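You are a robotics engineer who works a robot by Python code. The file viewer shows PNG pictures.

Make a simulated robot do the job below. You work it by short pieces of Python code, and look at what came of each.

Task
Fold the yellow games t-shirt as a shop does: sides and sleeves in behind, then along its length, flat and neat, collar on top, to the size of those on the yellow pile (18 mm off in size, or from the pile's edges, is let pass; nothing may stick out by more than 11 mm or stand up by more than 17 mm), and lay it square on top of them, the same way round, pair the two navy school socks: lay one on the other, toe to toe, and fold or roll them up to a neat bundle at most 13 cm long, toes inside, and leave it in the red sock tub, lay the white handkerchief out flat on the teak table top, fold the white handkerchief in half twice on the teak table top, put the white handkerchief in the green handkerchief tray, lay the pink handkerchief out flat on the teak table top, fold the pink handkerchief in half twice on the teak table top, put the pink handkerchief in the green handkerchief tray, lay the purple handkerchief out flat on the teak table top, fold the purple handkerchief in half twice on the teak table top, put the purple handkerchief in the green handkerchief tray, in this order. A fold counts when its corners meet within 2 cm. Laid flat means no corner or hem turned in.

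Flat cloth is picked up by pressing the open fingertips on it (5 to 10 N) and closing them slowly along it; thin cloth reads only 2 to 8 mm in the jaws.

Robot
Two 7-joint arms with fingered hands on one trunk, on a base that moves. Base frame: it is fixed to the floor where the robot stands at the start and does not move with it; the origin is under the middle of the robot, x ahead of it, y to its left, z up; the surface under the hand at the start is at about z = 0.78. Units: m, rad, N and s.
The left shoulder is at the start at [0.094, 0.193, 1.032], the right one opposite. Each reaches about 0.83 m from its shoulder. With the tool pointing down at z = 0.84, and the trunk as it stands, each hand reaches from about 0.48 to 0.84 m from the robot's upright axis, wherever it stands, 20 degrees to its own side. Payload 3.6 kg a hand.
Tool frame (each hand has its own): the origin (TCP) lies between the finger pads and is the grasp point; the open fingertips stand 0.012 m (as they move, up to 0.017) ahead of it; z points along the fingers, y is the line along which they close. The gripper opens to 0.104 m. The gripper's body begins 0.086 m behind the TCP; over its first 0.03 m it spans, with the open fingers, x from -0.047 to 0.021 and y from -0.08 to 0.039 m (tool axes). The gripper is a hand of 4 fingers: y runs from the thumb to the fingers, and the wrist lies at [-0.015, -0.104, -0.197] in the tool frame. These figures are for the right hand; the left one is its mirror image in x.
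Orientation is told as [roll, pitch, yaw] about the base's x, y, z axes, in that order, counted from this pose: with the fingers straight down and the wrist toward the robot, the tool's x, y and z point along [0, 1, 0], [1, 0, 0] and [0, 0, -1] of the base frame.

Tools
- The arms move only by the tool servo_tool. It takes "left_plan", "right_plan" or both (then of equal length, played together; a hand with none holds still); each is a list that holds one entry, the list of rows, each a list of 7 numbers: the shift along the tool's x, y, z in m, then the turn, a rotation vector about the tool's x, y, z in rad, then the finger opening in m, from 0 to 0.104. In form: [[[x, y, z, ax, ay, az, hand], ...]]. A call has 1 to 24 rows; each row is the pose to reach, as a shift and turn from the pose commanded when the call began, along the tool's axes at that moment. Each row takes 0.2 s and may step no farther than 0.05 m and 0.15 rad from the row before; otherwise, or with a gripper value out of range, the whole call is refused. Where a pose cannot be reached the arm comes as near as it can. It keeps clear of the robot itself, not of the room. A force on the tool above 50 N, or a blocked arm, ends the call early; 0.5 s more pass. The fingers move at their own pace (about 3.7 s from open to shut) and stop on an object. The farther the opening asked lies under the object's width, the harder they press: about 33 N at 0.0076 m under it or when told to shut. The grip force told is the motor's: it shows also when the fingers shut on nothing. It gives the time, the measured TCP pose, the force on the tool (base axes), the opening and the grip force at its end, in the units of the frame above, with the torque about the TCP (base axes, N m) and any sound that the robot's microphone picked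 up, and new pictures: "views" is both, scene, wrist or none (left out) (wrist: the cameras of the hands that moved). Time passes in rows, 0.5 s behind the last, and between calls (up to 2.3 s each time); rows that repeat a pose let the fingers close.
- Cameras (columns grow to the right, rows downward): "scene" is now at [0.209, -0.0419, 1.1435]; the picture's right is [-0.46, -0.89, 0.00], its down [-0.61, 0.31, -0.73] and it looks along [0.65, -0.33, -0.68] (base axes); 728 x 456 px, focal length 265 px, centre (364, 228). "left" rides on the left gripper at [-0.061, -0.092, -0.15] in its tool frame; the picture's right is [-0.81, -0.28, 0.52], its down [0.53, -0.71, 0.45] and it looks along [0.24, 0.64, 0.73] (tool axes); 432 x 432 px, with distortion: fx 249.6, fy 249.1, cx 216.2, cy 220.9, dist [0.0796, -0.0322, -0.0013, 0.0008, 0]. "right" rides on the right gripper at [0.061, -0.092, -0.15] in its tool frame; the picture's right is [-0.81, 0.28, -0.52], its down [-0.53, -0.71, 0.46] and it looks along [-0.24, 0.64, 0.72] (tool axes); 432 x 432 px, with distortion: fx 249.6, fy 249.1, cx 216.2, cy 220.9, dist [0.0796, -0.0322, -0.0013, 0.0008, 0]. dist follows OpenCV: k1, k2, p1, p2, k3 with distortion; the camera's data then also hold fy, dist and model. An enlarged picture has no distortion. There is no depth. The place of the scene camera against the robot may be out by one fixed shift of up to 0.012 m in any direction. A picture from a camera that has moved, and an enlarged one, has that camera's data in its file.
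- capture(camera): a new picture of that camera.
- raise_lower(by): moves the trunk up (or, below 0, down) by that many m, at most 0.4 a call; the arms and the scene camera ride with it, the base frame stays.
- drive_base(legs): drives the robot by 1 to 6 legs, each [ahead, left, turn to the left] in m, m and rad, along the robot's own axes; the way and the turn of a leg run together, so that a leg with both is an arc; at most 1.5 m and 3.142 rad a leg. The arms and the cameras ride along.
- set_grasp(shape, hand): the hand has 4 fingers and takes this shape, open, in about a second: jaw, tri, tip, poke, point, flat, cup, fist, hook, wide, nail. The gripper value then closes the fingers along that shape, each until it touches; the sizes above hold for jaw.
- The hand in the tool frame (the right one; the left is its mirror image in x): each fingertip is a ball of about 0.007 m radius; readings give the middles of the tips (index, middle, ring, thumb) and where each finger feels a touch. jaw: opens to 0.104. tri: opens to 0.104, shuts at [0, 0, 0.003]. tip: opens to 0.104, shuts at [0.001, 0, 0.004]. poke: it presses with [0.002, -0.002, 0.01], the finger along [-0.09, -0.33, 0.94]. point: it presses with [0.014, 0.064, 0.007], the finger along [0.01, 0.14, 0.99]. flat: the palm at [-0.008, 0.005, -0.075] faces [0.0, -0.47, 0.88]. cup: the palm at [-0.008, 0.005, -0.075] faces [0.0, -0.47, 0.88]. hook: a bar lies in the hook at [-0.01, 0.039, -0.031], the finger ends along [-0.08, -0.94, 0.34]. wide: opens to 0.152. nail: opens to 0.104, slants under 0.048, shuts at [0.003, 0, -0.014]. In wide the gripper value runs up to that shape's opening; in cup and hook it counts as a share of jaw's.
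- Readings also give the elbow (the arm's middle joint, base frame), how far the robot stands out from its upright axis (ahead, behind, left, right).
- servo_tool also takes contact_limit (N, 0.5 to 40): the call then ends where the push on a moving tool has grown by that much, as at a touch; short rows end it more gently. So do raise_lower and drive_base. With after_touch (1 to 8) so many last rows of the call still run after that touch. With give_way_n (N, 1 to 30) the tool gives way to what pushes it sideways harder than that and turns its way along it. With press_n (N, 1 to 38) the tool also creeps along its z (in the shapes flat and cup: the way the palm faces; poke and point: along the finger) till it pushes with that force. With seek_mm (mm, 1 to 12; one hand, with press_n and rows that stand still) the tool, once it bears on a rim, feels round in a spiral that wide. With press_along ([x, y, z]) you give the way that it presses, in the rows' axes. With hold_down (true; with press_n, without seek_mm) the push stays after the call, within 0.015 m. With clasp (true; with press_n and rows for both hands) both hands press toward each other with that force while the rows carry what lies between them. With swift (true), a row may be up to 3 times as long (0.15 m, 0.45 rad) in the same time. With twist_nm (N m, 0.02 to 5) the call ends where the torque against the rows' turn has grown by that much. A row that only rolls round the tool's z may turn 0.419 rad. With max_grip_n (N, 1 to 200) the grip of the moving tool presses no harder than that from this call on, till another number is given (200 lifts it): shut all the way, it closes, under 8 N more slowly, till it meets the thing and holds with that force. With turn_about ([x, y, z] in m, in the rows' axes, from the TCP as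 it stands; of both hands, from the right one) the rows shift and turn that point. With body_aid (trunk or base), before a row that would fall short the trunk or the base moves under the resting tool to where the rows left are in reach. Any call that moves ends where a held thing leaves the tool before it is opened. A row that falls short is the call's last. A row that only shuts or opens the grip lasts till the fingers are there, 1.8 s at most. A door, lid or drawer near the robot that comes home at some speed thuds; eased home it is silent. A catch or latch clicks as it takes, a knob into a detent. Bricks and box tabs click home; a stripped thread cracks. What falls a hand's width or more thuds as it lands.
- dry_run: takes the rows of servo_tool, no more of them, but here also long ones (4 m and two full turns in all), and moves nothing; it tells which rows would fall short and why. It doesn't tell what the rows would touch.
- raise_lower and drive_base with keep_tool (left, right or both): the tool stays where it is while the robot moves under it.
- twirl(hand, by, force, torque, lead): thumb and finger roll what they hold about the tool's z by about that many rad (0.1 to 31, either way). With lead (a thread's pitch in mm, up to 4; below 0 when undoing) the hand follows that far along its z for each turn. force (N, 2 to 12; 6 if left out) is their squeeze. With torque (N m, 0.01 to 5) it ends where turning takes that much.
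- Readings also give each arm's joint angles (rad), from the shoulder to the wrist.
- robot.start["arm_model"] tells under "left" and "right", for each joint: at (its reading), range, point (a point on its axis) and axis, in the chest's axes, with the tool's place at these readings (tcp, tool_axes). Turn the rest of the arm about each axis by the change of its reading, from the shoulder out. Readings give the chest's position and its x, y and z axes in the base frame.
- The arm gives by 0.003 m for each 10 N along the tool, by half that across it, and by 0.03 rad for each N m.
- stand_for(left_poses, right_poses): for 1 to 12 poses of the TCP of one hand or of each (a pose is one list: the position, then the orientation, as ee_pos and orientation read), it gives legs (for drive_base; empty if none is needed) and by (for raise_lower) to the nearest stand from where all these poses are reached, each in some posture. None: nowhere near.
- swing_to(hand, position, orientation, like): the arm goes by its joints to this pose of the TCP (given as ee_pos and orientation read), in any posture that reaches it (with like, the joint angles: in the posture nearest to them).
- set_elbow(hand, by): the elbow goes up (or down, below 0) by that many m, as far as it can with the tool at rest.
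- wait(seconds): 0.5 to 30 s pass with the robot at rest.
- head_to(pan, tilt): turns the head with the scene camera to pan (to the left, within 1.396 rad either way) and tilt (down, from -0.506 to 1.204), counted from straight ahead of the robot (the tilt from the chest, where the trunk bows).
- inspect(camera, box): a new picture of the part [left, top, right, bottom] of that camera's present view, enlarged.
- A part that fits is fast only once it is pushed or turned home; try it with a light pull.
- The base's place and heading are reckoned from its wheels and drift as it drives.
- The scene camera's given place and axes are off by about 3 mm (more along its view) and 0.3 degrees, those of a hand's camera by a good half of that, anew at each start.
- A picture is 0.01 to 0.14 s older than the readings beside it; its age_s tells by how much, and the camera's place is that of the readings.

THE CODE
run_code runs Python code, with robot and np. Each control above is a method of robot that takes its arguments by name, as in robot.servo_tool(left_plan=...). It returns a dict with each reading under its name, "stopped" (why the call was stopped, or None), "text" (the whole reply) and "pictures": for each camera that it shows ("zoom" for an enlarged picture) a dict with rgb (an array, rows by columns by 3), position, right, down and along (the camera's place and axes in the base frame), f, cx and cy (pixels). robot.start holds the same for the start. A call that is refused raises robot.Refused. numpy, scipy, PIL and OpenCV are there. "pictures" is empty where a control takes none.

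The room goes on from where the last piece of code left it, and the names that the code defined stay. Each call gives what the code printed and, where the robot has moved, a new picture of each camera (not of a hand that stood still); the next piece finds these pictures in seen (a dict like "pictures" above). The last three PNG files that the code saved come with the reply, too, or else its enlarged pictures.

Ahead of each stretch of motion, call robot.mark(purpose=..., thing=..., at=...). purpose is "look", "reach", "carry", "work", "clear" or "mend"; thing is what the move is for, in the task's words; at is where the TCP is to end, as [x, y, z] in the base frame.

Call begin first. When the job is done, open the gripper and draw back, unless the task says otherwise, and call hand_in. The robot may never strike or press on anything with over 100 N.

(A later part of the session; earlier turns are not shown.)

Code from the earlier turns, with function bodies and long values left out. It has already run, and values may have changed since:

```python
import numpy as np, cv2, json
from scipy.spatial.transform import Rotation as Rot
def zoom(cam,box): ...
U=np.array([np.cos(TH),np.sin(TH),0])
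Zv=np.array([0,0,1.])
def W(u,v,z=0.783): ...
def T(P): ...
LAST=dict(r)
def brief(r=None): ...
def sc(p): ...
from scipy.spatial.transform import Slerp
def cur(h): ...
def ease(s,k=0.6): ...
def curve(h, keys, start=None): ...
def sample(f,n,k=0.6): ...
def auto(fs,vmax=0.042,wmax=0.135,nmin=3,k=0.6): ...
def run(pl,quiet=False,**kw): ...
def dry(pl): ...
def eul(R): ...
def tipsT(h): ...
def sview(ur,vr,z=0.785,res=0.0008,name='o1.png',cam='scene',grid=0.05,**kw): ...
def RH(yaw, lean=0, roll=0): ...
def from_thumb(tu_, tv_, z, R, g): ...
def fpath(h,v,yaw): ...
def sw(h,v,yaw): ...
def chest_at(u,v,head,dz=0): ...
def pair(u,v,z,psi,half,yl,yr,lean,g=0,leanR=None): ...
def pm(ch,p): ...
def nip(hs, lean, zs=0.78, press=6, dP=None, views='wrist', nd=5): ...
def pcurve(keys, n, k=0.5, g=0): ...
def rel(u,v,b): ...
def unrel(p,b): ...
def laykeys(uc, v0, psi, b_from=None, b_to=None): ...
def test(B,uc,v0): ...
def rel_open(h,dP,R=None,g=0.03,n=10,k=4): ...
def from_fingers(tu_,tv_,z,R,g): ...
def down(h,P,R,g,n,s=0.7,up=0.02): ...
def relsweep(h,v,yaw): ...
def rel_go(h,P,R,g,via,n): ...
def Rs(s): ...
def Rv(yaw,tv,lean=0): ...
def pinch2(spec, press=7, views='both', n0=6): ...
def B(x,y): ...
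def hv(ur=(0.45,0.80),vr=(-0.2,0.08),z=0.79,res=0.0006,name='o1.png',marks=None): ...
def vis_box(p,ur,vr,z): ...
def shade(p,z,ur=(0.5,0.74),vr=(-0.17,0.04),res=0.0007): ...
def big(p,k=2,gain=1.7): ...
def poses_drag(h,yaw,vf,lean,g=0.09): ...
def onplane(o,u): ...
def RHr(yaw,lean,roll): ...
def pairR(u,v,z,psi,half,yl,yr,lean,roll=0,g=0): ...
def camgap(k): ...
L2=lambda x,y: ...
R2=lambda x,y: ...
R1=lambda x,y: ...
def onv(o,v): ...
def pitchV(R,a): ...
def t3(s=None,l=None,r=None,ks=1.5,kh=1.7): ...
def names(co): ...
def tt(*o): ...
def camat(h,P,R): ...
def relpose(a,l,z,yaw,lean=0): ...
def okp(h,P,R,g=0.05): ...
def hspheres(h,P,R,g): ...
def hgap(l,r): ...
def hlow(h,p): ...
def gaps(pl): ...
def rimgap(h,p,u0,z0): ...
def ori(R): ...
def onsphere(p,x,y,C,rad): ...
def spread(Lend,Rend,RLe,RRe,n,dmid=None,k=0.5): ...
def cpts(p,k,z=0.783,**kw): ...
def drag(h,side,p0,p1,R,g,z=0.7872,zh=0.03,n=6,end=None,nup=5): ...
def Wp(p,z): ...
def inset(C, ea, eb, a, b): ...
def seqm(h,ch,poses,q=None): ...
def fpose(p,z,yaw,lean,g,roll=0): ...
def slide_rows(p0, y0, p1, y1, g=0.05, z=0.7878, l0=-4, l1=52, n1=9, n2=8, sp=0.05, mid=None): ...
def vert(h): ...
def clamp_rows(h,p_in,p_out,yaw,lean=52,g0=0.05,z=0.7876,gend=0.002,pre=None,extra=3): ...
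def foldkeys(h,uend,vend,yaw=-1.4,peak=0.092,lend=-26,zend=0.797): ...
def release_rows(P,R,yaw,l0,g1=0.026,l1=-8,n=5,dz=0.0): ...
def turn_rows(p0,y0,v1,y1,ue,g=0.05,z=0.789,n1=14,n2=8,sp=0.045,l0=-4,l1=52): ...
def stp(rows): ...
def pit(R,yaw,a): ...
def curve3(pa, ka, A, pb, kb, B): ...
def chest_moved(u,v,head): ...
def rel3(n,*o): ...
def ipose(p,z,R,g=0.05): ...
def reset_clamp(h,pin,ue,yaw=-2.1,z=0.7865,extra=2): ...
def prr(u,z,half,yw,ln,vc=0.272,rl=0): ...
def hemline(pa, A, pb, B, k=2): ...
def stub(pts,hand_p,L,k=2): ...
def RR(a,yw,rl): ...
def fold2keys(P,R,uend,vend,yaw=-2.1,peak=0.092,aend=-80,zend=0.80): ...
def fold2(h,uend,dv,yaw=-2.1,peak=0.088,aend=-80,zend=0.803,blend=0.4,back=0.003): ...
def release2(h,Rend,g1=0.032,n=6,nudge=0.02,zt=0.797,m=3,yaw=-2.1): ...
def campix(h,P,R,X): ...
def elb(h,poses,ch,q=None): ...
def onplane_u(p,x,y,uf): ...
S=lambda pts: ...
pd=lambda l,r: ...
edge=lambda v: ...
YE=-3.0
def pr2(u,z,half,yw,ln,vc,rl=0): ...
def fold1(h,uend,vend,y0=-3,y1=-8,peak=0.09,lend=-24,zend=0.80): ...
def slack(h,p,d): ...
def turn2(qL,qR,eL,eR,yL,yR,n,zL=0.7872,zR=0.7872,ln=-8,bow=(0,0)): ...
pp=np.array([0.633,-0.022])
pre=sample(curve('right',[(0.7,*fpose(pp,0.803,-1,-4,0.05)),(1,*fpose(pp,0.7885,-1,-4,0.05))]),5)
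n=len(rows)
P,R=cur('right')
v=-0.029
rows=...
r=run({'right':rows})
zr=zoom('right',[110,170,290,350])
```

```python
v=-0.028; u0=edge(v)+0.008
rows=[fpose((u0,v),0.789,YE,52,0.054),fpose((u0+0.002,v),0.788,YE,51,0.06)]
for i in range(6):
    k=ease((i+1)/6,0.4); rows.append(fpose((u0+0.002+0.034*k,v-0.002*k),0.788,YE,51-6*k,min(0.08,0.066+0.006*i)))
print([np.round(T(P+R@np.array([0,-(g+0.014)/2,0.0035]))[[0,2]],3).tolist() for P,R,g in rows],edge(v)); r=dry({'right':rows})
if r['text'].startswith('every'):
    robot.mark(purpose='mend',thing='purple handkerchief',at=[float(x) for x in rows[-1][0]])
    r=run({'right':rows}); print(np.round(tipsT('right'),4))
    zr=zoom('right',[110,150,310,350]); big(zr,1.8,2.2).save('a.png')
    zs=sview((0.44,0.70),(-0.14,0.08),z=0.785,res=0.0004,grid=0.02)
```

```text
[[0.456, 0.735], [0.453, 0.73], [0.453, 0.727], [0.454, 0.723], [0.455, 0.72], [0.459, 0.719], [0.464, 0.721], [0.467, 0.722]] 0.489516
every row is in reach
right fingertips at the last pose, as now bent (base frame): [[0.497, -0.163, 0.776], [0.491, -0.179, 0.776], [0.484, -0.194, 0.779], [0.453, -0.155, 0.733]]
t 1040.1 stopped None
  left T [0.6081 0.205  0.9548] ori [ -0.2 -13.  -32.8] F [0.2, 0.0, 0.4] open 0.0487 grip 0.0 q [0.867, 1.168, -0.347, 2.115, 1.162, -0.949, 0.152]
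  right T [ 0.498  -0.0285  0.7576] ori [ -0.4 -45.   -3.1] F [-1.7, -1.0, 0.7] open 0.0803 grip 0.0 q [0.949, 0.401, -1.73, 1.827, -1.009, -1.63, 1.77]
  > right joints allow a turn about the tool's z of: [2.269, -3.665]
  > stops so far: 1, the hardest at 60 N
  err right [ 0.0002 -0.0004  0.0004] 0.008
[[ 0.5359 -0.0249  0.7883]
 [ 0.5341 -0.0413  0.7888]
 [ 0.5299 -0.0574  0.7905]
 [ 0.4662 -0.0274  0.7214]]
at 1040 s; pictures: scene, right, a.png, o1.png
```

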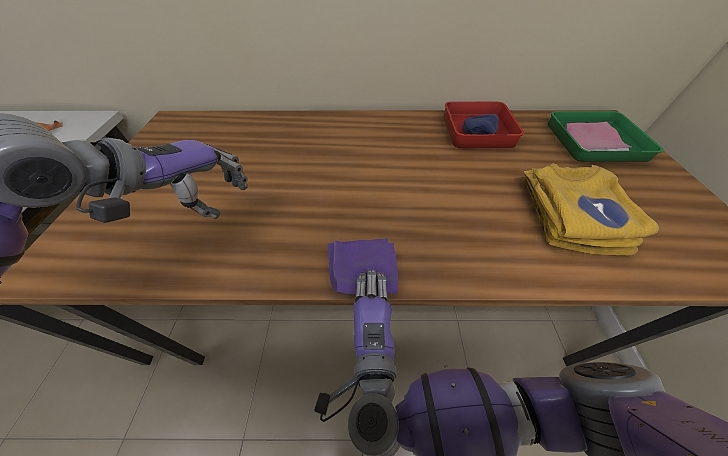

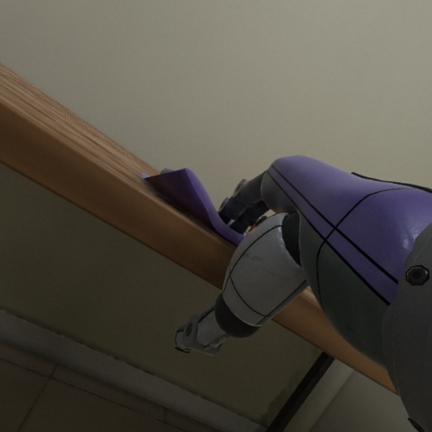

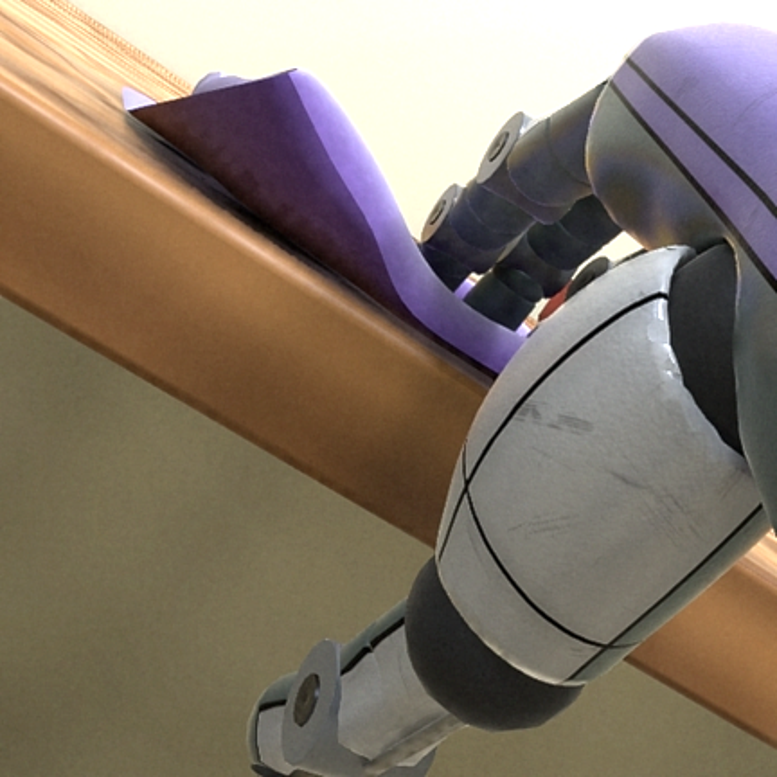

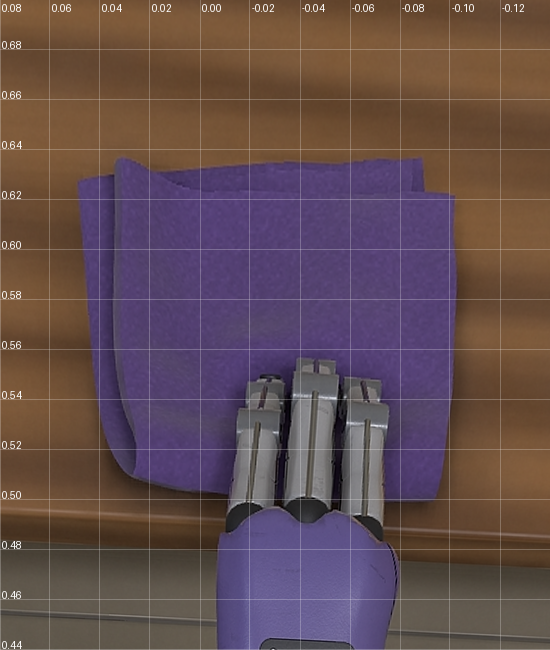

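```python
hv((0.44,0.70),(-0.14,0.09),z=0.787,res=0.0005,name='o1.png')
pR=robot.capture(camera='right')['pictures']['right']; big(pR,2,1.3).save('r.png')
pS=robot.capture(camera='scene')['pictures']['scene']; big(pS,2,1.2).save('s.png')
print(np.round(tipsT('right'),4)); brief()
```

```text
[[ 0.5359 -0.0249  0.7883]
 [ 0.5341 -0.0413  0.7888]
 [ 0.5299 -0.0574  0.7905]
 [ 0.4662 -0.0274  0.7214]]
t 1040.1 stopped None
  left T [0.6081 0.205  0.9548] ori [ -0.2 -13.  -32.8] F [0.2, 0.0, 0.4] open 0.0487 grip 0.0 q [0.867, 1.168, -0.347, 2.115, 1.162, -0.949, 0.152]
  right T [ 0.498  -0.0285  0.7576] ori [ -0.4 -45.   -3.1] F [-1.7, -1.0, 0.7] open 0.0803 grip 0.0 q [0.949, 0.401, -1.73, 1.827, -1.009, -1.63, 1.77]
  > right joints allow a turn about the tool's z of: [2.269, -3.665]
  > stops so far: 1, the hardest at 60 N
at 1040 s; pictures: o1.png, r.png, s.png
```

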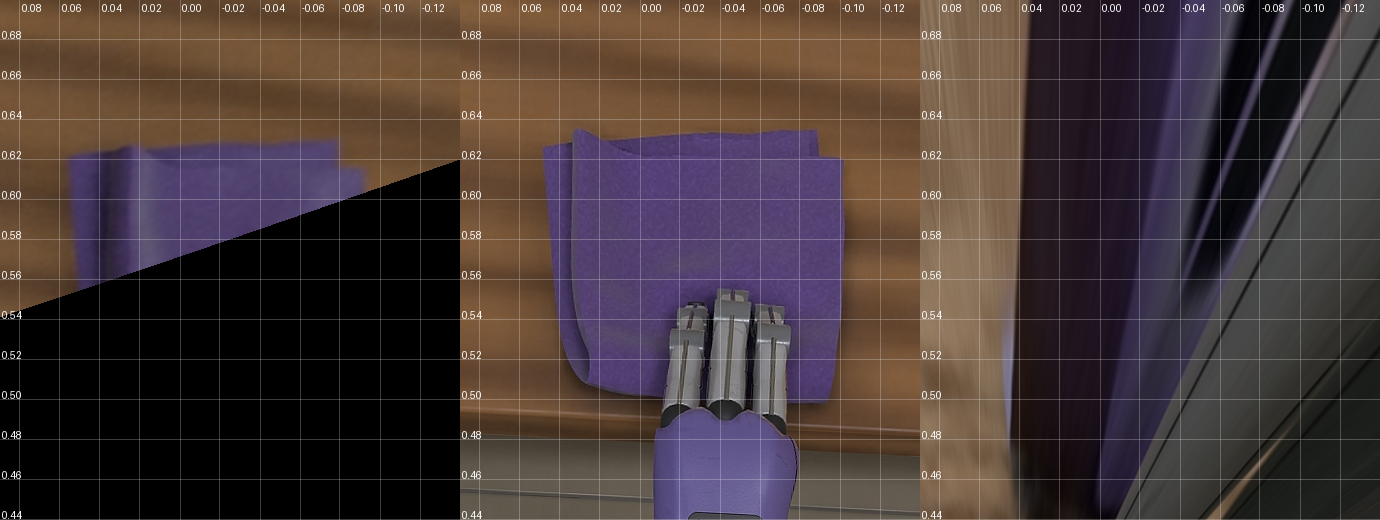

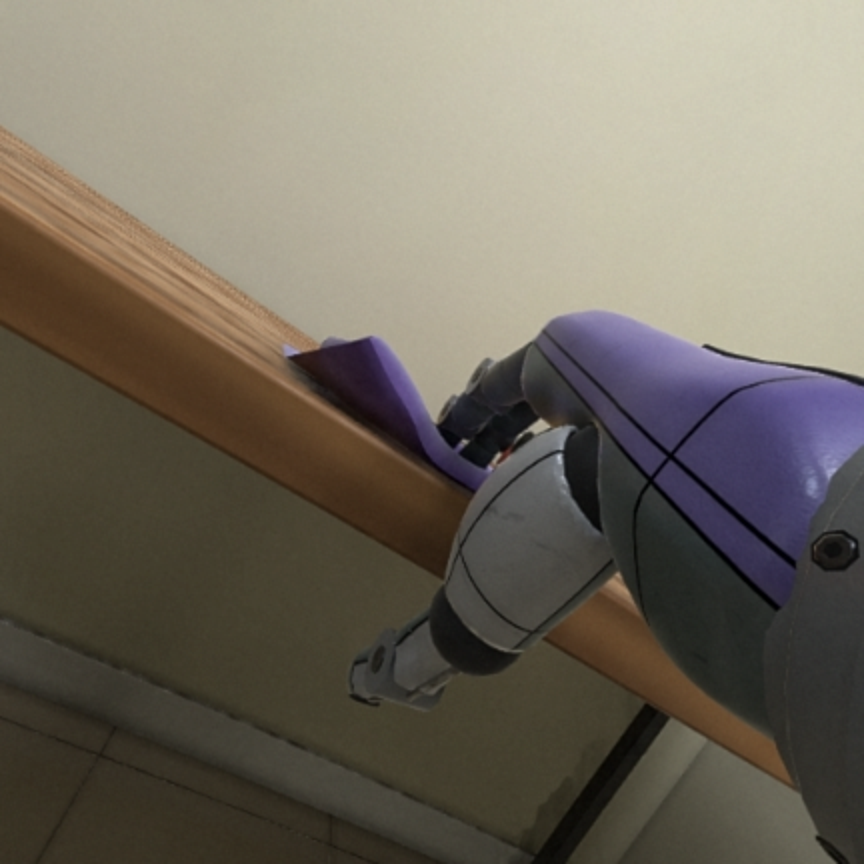

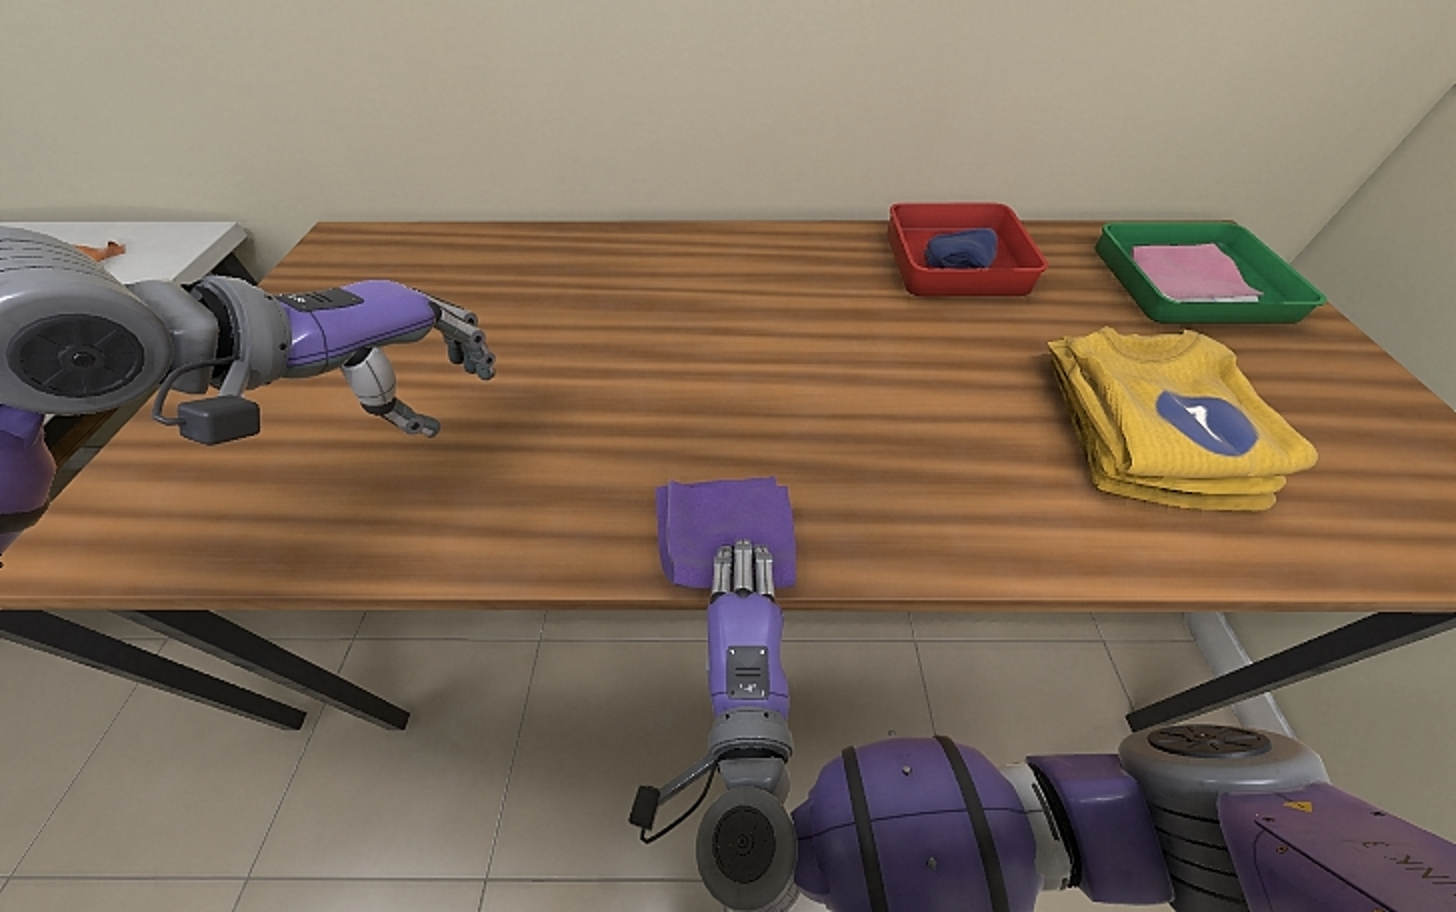

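```python
robot.mark(purpose='mend',thing='purple handkerchief',at=list(fpose((0.513,-0.058),0.808,-3,45,0.08)[0]))
ks=[(0.4,)+fpose((0.533,-0.032),0.803,-3,45,0.08),(1,)+fpose((0.513,-0.058),0.810,-3,45,0.08)]
f=curve('right',ks); rows=[f(ease(i/5,0.3)) for i in range(1,6)]
print(dry({'right':rows})[:80])
r=run({'right':rows})
hv((0.44,0.70),(-0.14,0.09),z=0.787,res=0.0005,name='o1.png')
pR=robot.capture(camera='right')['pictures']['right']; big(pR,2,1.3).save('r.png')
print(np.round(tipsT('right'),4))
```

```text
every row is in reach
right fingertips at the last pose, as now bent (base frame): [[0.481, -0.188, 0.81], [0.476, -0.204, 0.81], [0.468, -0.219, 0.812], [0.414, -0.172, 0.743]]
Traceback (most recent call last):
  File "code463", line 4, in <module>
    print(dry({'right':rows})[:80])
          ~~~~~~~~~~~~~~~~~~~^^^^^
KeyError: slice(None, 80, None)
at 1040 s; pictures: scene
```

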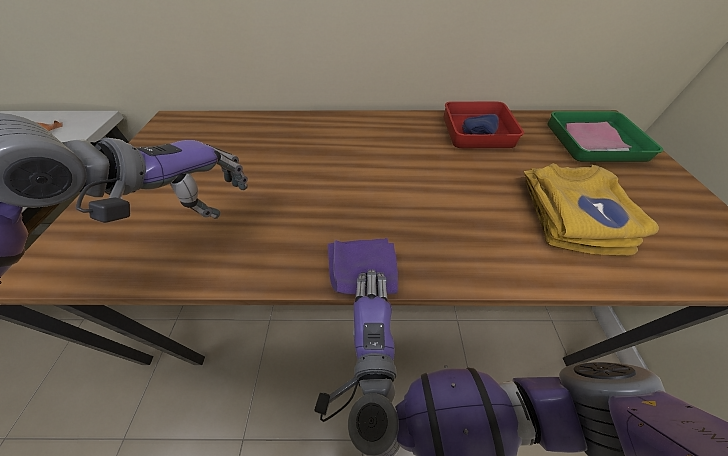

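```python
r=run({'right':rows})
hv((0.44,0.70),(-0.14,0.09),z=0.787,res=0.0005,name='o1.png')
pR=robot.capture(camera='right')['pictures']['right']; big(pR,2,1.3).save('r.png')
print(np.round(tipsT('right'),4))
```

```text
t 1041.5 stopped None
  left T [0.6081 0.205  0.9547] ori [ -0.2 -13.  -32.8] F [0.1, 0.0, 0.4] open 0.0487 grip 0.1 q [0.867, 1.168, -0.347, 2.115, 1.162, -0.949, 0.152]
  right T [ 0.477  -0.056   0.7789] ori [ -0.3 -45.   -2.6] F [-1.0, -0.6, -0.6] open 0.0794 grip 0.0 q [0.948, 0.513, -1.759, 1.99, -1.042, -1.667, 1.737]
  > right joints allow a turn about the tool's z of: [2.269, -3.665]
  > stops so far: 1, the hardest at 60 N
  err right [-0.0003  0.0002 -0.0003] 0.005
[[ 0.5129 -0.0518  0.8092]
 [ 0.5126 -0.0692  0.8093]
 [ 0.5092 -0.0846  0.8118]
 [ 0.4452 -0.0551  0.7427]]
at 1042 s; pictures: scene, right, o1.png, r.png
```

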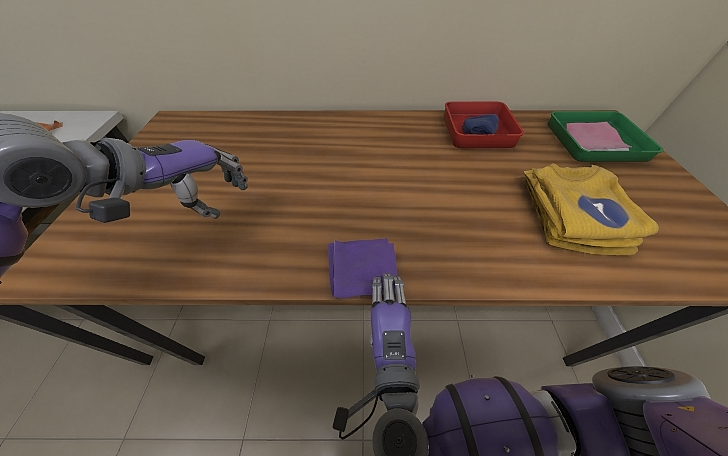

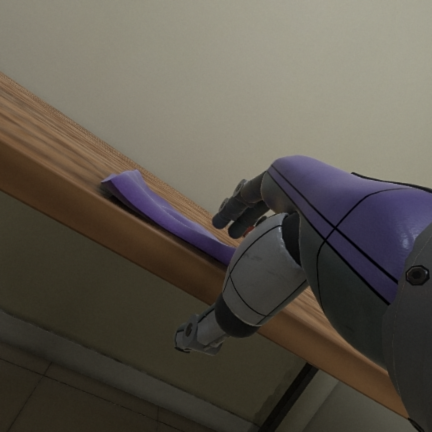

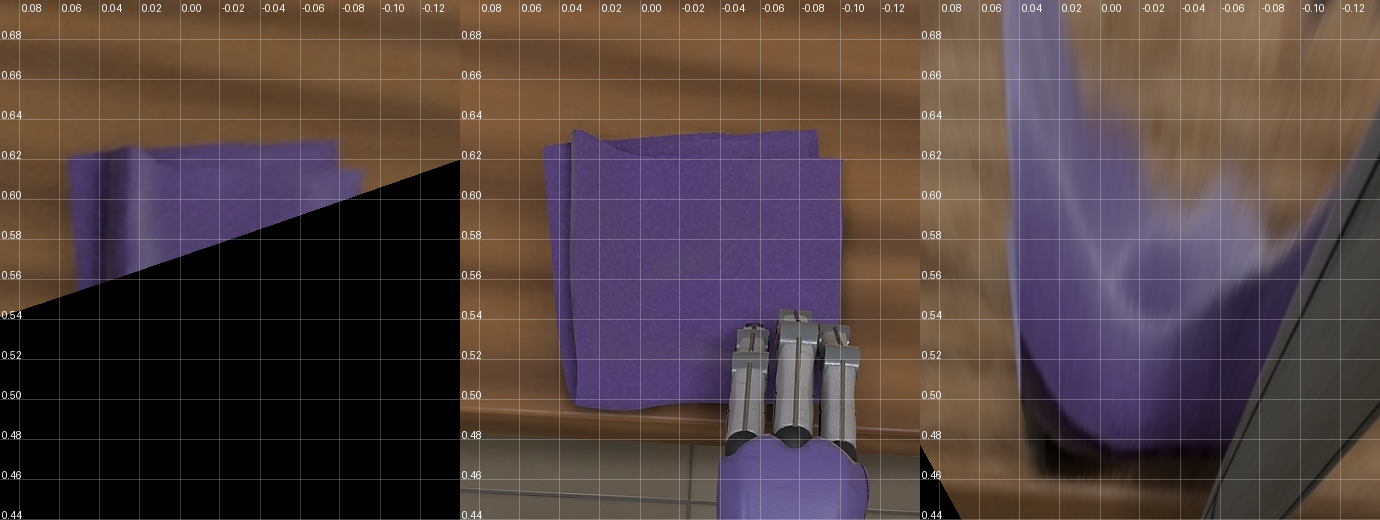

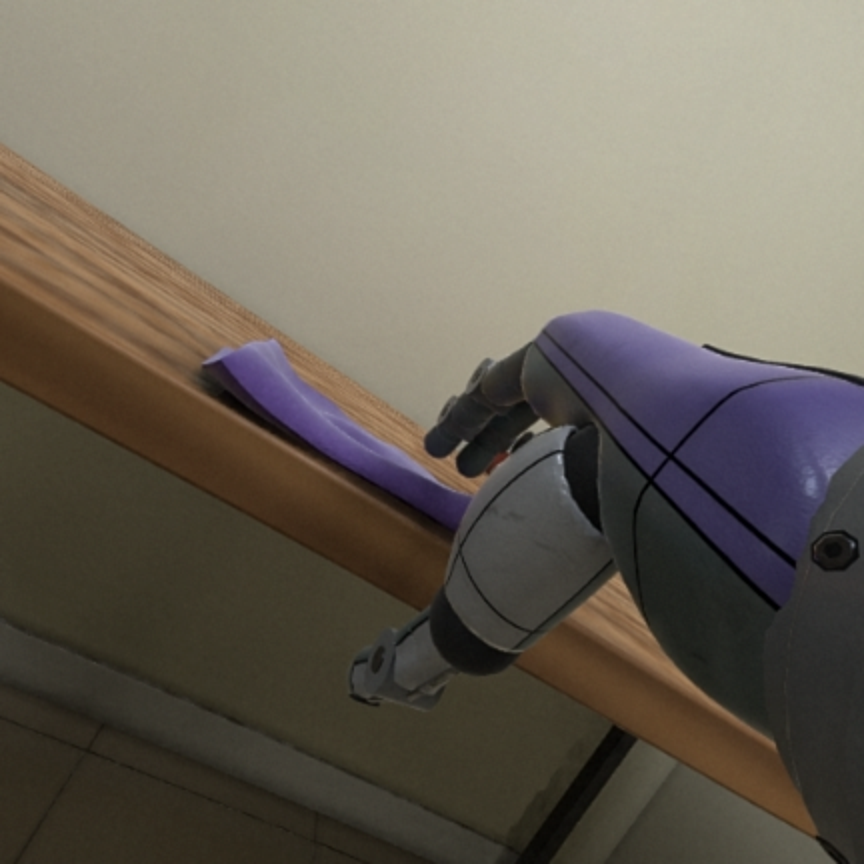

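```python
robot.mark(purpose='mend',thing='purple handkerchief',at=list(fpose((0.526,-0.055),0.793,-1,45,0.08)[0]))
rows=[fpose((0.510,-0.059),0.802,-3,45,0.08),fpose((0.508,-0.060),0.796,-3,45,0.08),fpose((0.508,-0.060),0.7935,-3,45,0.08)]
for k in (0.15,0.4,0.7,0.92,1):
    rows.append(fpose((0.508+0.018*k,-0.060+0.004*k),0.7935-0.0007*k,-3+2*k,45,0.08))
r=run({'right':rows})
sview((0.44,0.70),(-0.14,0.09),z=0.787,res=0.0004,grid=0.02,name='o1.png')
pR=robot.capture(camera='right')['pictures']['right']; big(pR,2,1.3).save('r.png')
print(np.round(tipsT('right'),4))
```

```text
t 1043.4 stopped None
  left T [0.6082 0.205  0.9547] ori [ -0.2 -13.  -32.8] F [0.3, -0.1, 0.4] open 0.0487 grip 0.1 q [0.867, 1.168, -0.347, 2.115, 1.162, -0.949, 0.152]
  right T [ 0.4905 -0.0555  0.7619] ori [  0.3 -45.   -1.5] F [-1.5, -0.6, -0.5] open 0.0796 grip 0.1 q [0.969, 0.511, -1.765, 1.916, -1.026, -1.604, 1.806]
  > right joints allow a turn about the tool's z of: [2.443, -5.236]
  > stops so far: 1, the hardest at 60 N
  err right [ 0.0002 -0.0002 -0.0001] 0.006
[[ 0.5262 -0.0506  0.7922]
 [ 0.5265 -0.068   0.7923]
 [ 0.525  -0.0835  0.7952]
 [ 0.4587 -0.0553  0.7257]]
at 1043 s; pictures: scene, right, o1.png, r.png
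```

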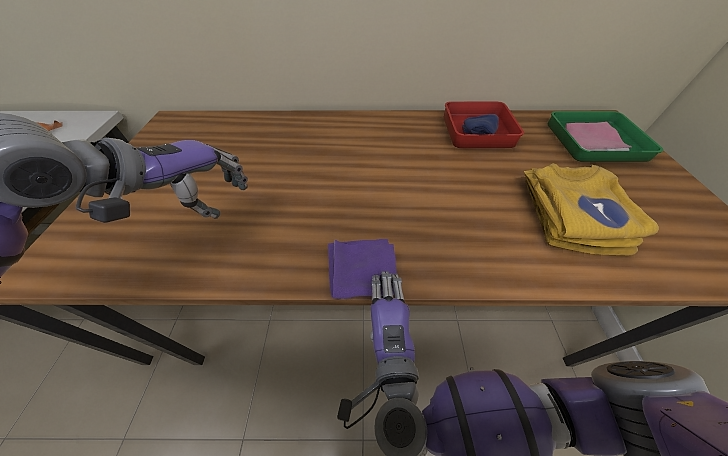

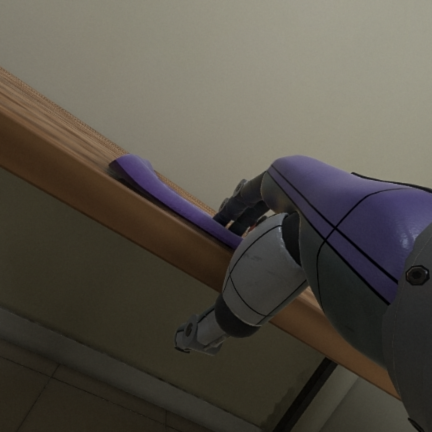

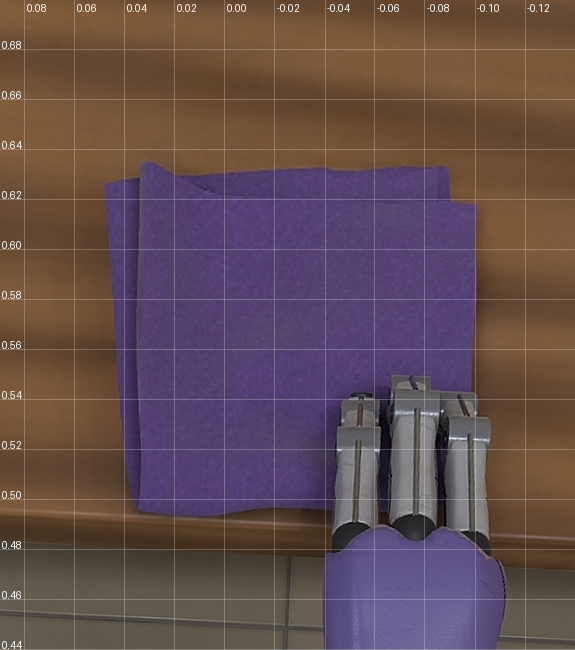

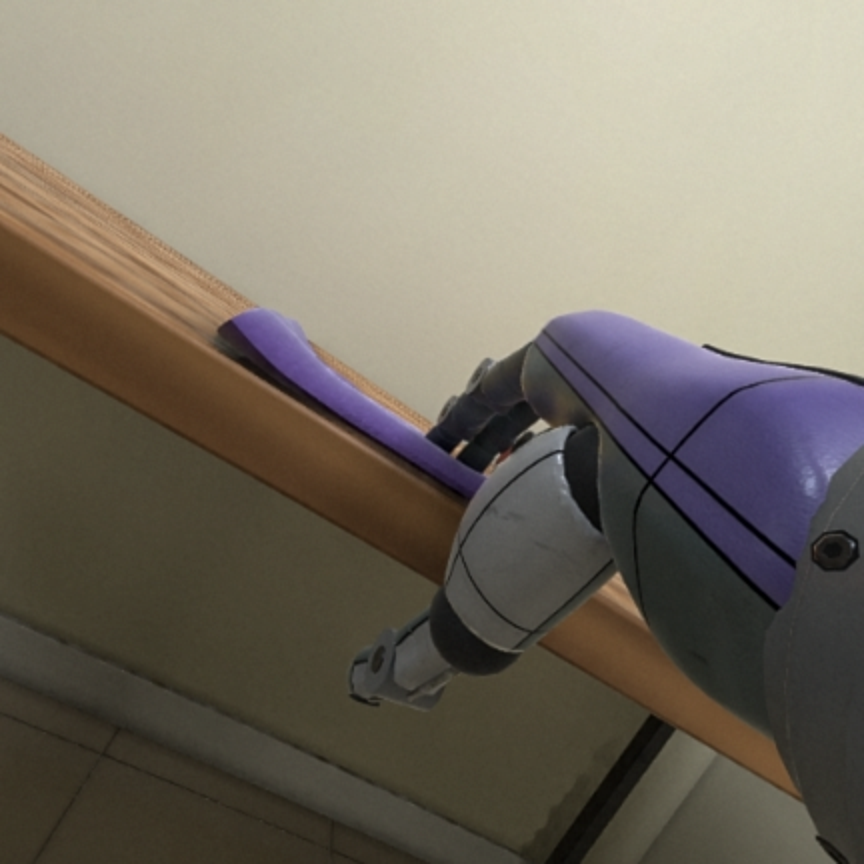

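```python
import linecache
ks=sorted([k for k in linecache.cache if str(k).startswith('code')],key=lambda s:int(s[4:]) if s[4:].isdigit() else 0)
print(len(ks),ks[-3:])
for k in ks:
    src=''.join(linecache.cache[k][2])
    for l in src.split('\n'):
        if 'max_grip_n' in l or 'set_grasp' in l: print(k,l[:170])
sview((0.56,0.66),(-0.125,-0.045),z=0.785,res=0.00015,grid=0.01,name='o1.png')
```

```text
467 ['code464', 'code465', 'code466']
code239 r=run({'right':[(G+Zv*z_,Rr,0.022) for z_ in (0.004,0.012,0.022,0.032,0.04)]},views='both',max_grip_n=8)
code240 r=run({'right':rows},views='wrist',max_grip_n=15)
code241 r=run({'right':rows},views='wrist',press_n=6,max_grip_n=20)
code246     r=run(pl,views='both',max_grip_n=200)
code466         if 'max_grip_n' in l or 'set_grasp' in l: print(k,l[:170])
at 1043 s; pictures: o1.png
```

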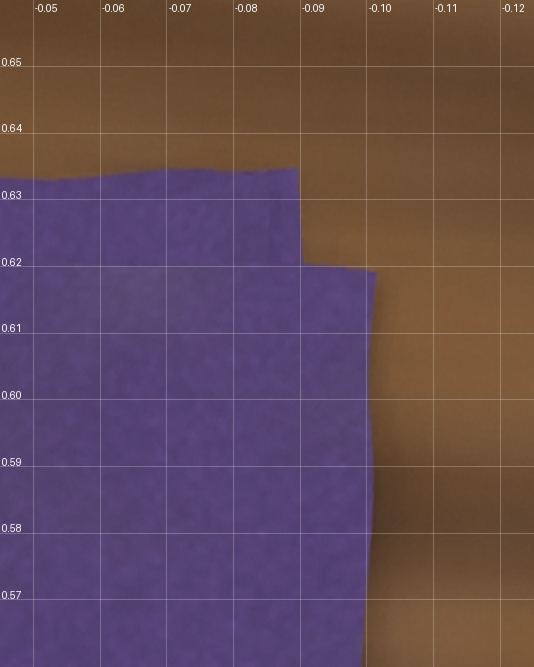

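```python
def ipose(p,z,yaw,lean,g,roll):
    R=RH(yaw,lean,roll); return (W(p[0],p[1],z)-R@np.array([0.006,(g+0.014)/2,0.003]),R,g)
ks_=[(0.25,)+ipose((0.527,-0.058),0.825,-2,33,0.072,-2),(0.6,)+ipose((0.555,-0.08),0.835,-2,6,0.06,-8),(0.85,)+ipose((0.596,-0.094),0.815,-2,-8,0.052,-12),(1,)+ipose((0.603,-0.0945),0.799,-2,-10,0.05,-12)]
pl=auto({'right':curve('right',ks_)}); rows=pl['right']; print(len(rows))
print([np.round(T(P+R@np.array([0,-(g+0.014)/2,0.0035]))[[0,2]],3).tolist() for P,R,g in rows])
r=dry(pl)
```

```text
14
[[0.458, 0.735], [0.456, 0.746], [0.455, 0.76], [0.455, 0.774], [0.456, 0.789], [0.461, 0.805], [0.47, 0.819], [0.481, 0.827], [0.498, 0.829], [0.518, 0.827], [0.53, 0.825], [0.536, 0.82], [0.539, 0.815], [0.54, 0.811]]
every row is in reach
right fingertips at the last pose, as now bent (base frame): [[0.569, -0.257, 0.795], [0.565, -0.273, 0.799], [0.562, -0.288, 0.805], [0.479, -0.235, 0.814]]
at 1043 s; pictures: scene
```

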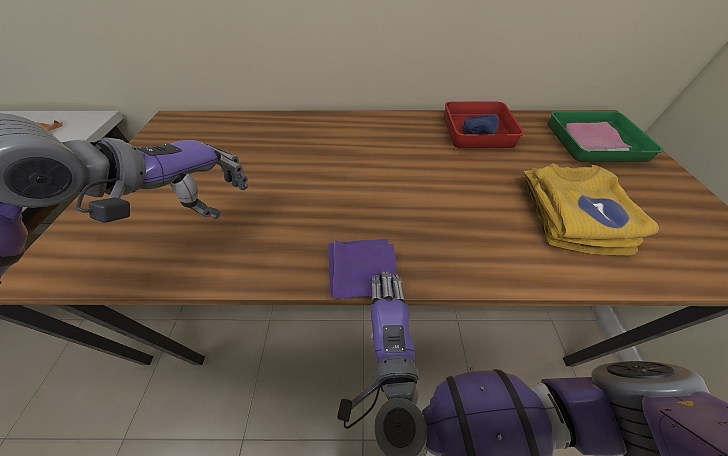

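```python
robot.mark(purpose='mend',thing='purple handkerchief',at=[float(x) for x in rows[-1][0]])
r=run(pl); print(np.round(tipsT('right'),4))
tp=tipsT('right')
hv((0.55,0.67),(-0.135,-0.035),z=0.783,res=0.00025,name='o1.png')
zr=zoom('right',[110,130,310,330]); big(zr,1.8,2.0).save('a.png')
```

```text
t 1046.7 stopped None
  left T [0.6081 0.205  0.9547] ori [ -0.2 -13.  -32.8] F [0.2, 0.0, 0.3] open 0.0487 grip 0.1 q [0.866, 1.168, -0.347, 2.114, 1.161, -0.948, 0.152]
  right T [ 0.572  -0.0981  0.8084] ori [-12.1  10.   -1.7] F [-1.4, -0.5, -0.3] open 0.0503 grip 0.2 q [1.304, 0.436, -1.178, 1.861, 0.415, -1.731, 1.028]
  > right joints allow a turn about the tool's z of: [2.443, -2.793]
  > stops so far: 1, the hardest at 60 N
  err right [-0.      0.0006 -0.0003] 0.006
[[ 0.6032 -0.0938  0.7971]
 [ 0.6035 -0.1109  0.8009]
 [ 0.6047 -0.1256  0.8073]
 [ 0.5385 -0.0973  0.8114]]
at 1047 s; pictures: scene, right, o1.png, a.png
```

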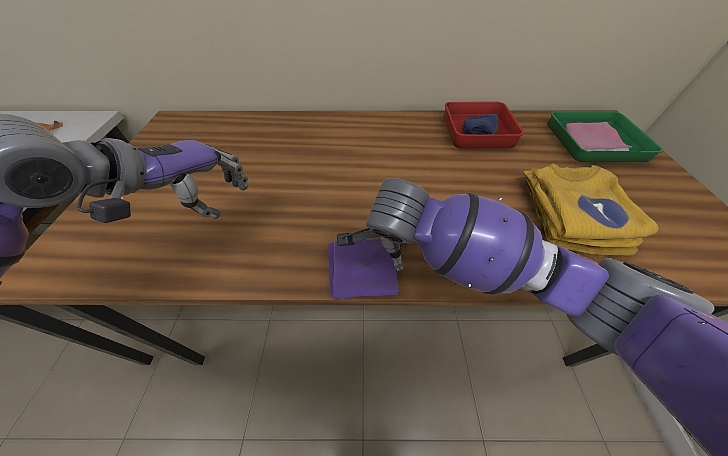

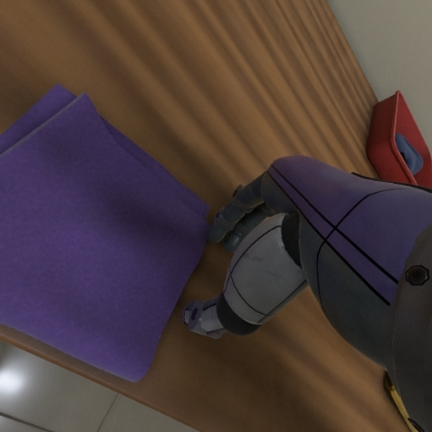

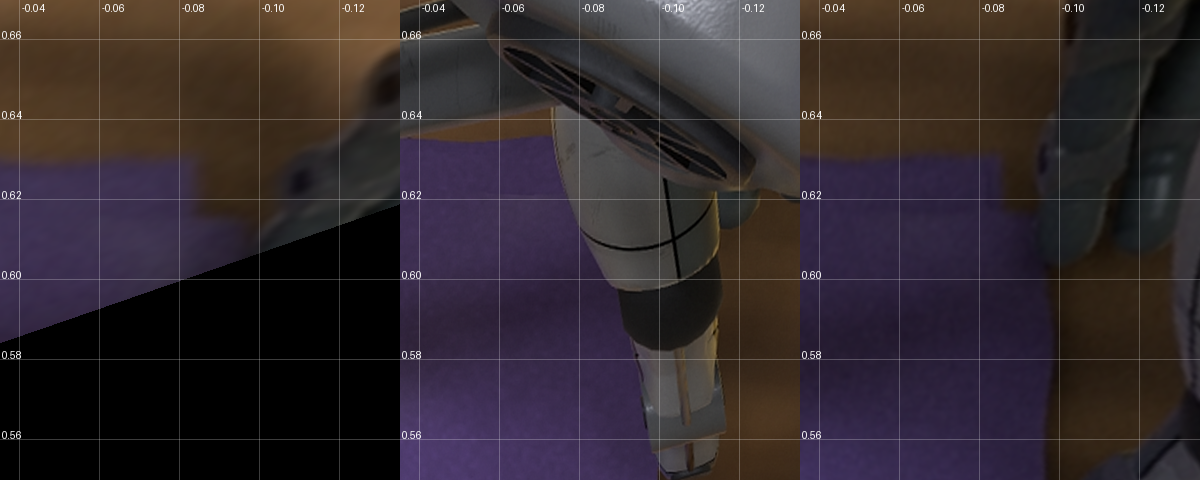

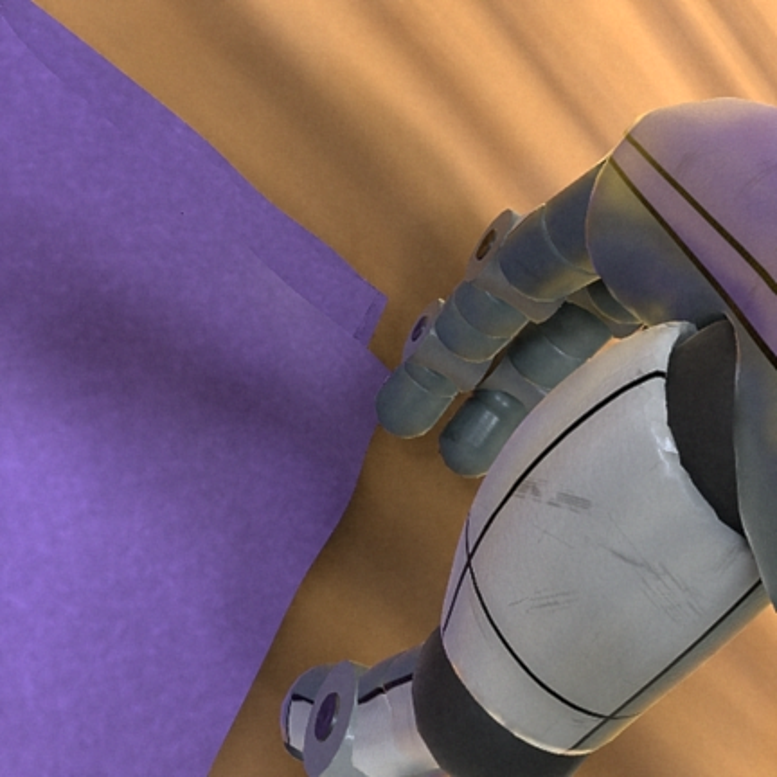

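```python
p0=np.array([0.6055,-0.0922]); d=np.array([0.014,0.005])
rows=[ipose(p0-[0.001,0.001],0.794,-2,-10,0.05,-12),ipose(p0,0.7900,-2,-10,0.05,-12),ipose(p0,0.7883,-2,-10,0.05,-12)]
for k in (0.12,0.38,0.68,0.92,1): rows.append(ipose(p0+d*k,0.7881,-2+5*k,-10,0.05,-12))
robot.mark(purpose='mend',thing='purple handkerchief',at=[float(x) for x in rows[-1][0]])
r=run({'right':rows}); print(np.round(tipsT('right'),4))
hv((0.47,0.67),(-0.135,0.065),z=0.783,res=0.00045,name='o1.png')
zr=zoom('right',[110,130,310,330]); big(zr,1.8,2.0).save('a.png')
```

```text
t 1048.5 stopped None
  left T [0.6078 0.205  0.9549] ori [ -0.1 -13.  -32.8] F [0.2, 0.0, 0.3] open 0.0487 grip 0.0 q [0.866, 1.168, -0.347, 2.114, 1.161, -0.948, 0.152]
  right T [ 0.5888 -0.0935  0.7992] ori [-11.9   9.8   2.8] F [-2.5, -0.7, 4.2] open 0.0502 grip 0.0 q [1.316, 0.424, -1.187, 1.789, 0.419, -1.637, 0.946]
  > right_touch: [[0.0107, 0.0331, 0.012], -, -, -]
  > right joints allow a turn about the tool's z of: [2.094, -2.443]
  > stops so far: 1, the hardest at 60 N
  err right [-0.0002  0.0006  0.0014] 0.005
[[ 0.6182 -0.0863  0.7887]
 [ 0.6212 -0.1038  0.7918]
 [ 0.6235 -0.1183  0.7982]
 [ 0.5553 -0.0954  0.802 ]]
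at 1049 s; pictures: scene, right, o1.png, a.png
```

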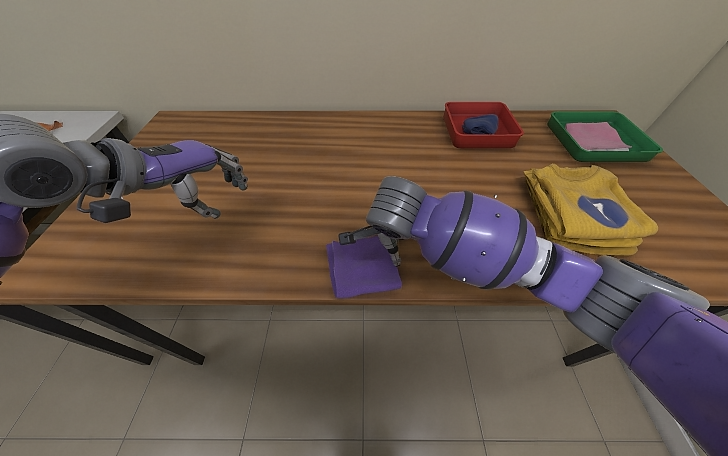

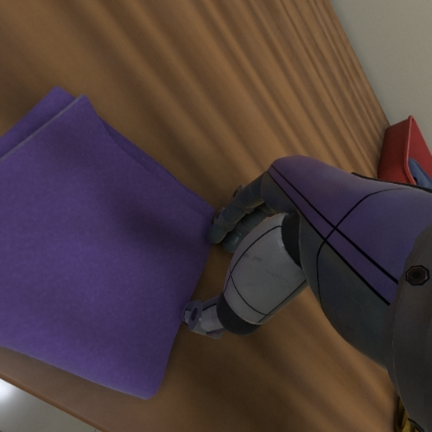

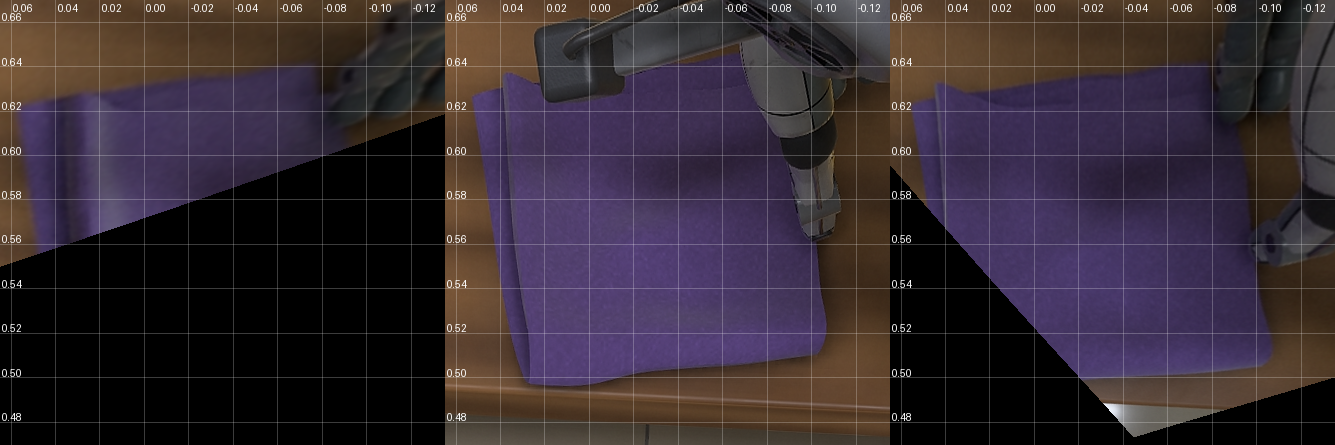

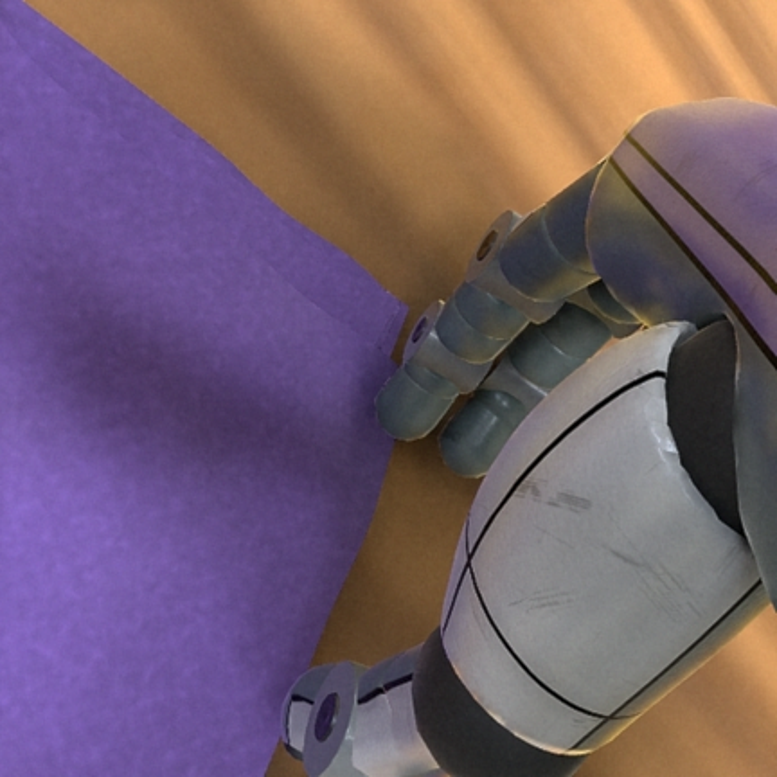

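```python
print(LAST['right_fingertips'])
def twopin(pi,pt,z,roll=-9,dl=1.5):
    rel=np.array(pi)-np.array(pt); L=np.linalg.norm(rel); yd=np.sqrt(L*L-0.006**2); g=yd-0.014
    yaw=np.degrees(np.arctan2(rel[1],rel[0])-np.arctan2(0.006,yd))
    lean=np.degrees((0.006*np.sin(np.radians(-roll))+dl*0.001)/yd)
    R=RH(yaw,lean,roll); return (W(pt[0],pt[1],z)-R@np.array([0,-yd/2,0.003]),R,g)
hp=twopin((0.639,-0.060),(0.609,-0.092),0.801); print(T(hp[0]),hp[2])
P,R=cur('right'); sl=Slerp([0,1],Rot.from_matrix([R,hp[1]]))
pl=auto({'right':curve('right',[(0.22,P+Zv*0.013,sl(0.06).as_matrix(),0.047),(0.7,hp[0]+Zv*0.008,sl(0.75).as_matrix(),0.034),(1,*hp)])}); print(len(pl['right']))
r=dry(pl)
if r['text'].startswith('every'):
    robot.mark(purpose='mend',thing='purple handkerchief',at=[float(x) for x in hp[0]])
    r=run(pl); tp=tipsT('right'); print(np.round(tp,4))
    hv((0.56,0.68),(-0.125,-0.025),z=0.783,res=0.00025,name='o1.png')
    zr=zoom('right',[130,150,290,310]); big(zr,1.8,2.0).save('a.png')
```

```text
[[0.0067, 0.031, 0.004], [-0.0112, 0.0326, 0.0043], [-0.0269, 0.0331, 0.0009], [0.0004, -0.0336, 0.0029]]
[ 0.62543634 -0.07809321  0.80517706] 0.029451121964800882
10
every row is in reach
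right fingertips at the last pose, as now bent (base frame): [[0.607, -0.227, 0.802], [0.615, -0.242, 0.804], [0.622, -0.255, 0.811], [0.551, -0.257, 0.8]]
t 1051.0 stopped None
  left T [0.6082 0.205  0.9547] ori [ -0.2 -13.  -32.8] F [0.2, -0.1, 0.1] open 0.0487 grip 0.0 q [0.867, 1.168, -0.347, 2.115, 1.162, -0.949, 0.152]
  right T [ 0.6253 -0.0785  0.8045] ori [-8.8 -3.  39. ] F [-1.4, -0.8, -0.4] open 0.0304 grip 0.0 q [1.332, 0.613, -1.216, 1.808, 0.583, -1.007, 0.417]
  > right joints allow a turn about the tool's z of: [2.269, -3.142]
  > stops so far: 1, the hardest at 60 N
  err right [-0.0002 -0.0005 -0.0007] 0.005
[[ 0.6377 -0.0611  0.7999]
 [ 0.6485 -0.0744  0.8049]
 [ 0.6591 -0.0856  0.8093]
 [ 0.6097 -0.0917  0.8012]]
at 1051 s; pictures: scene, right, o1.png, a.png
```

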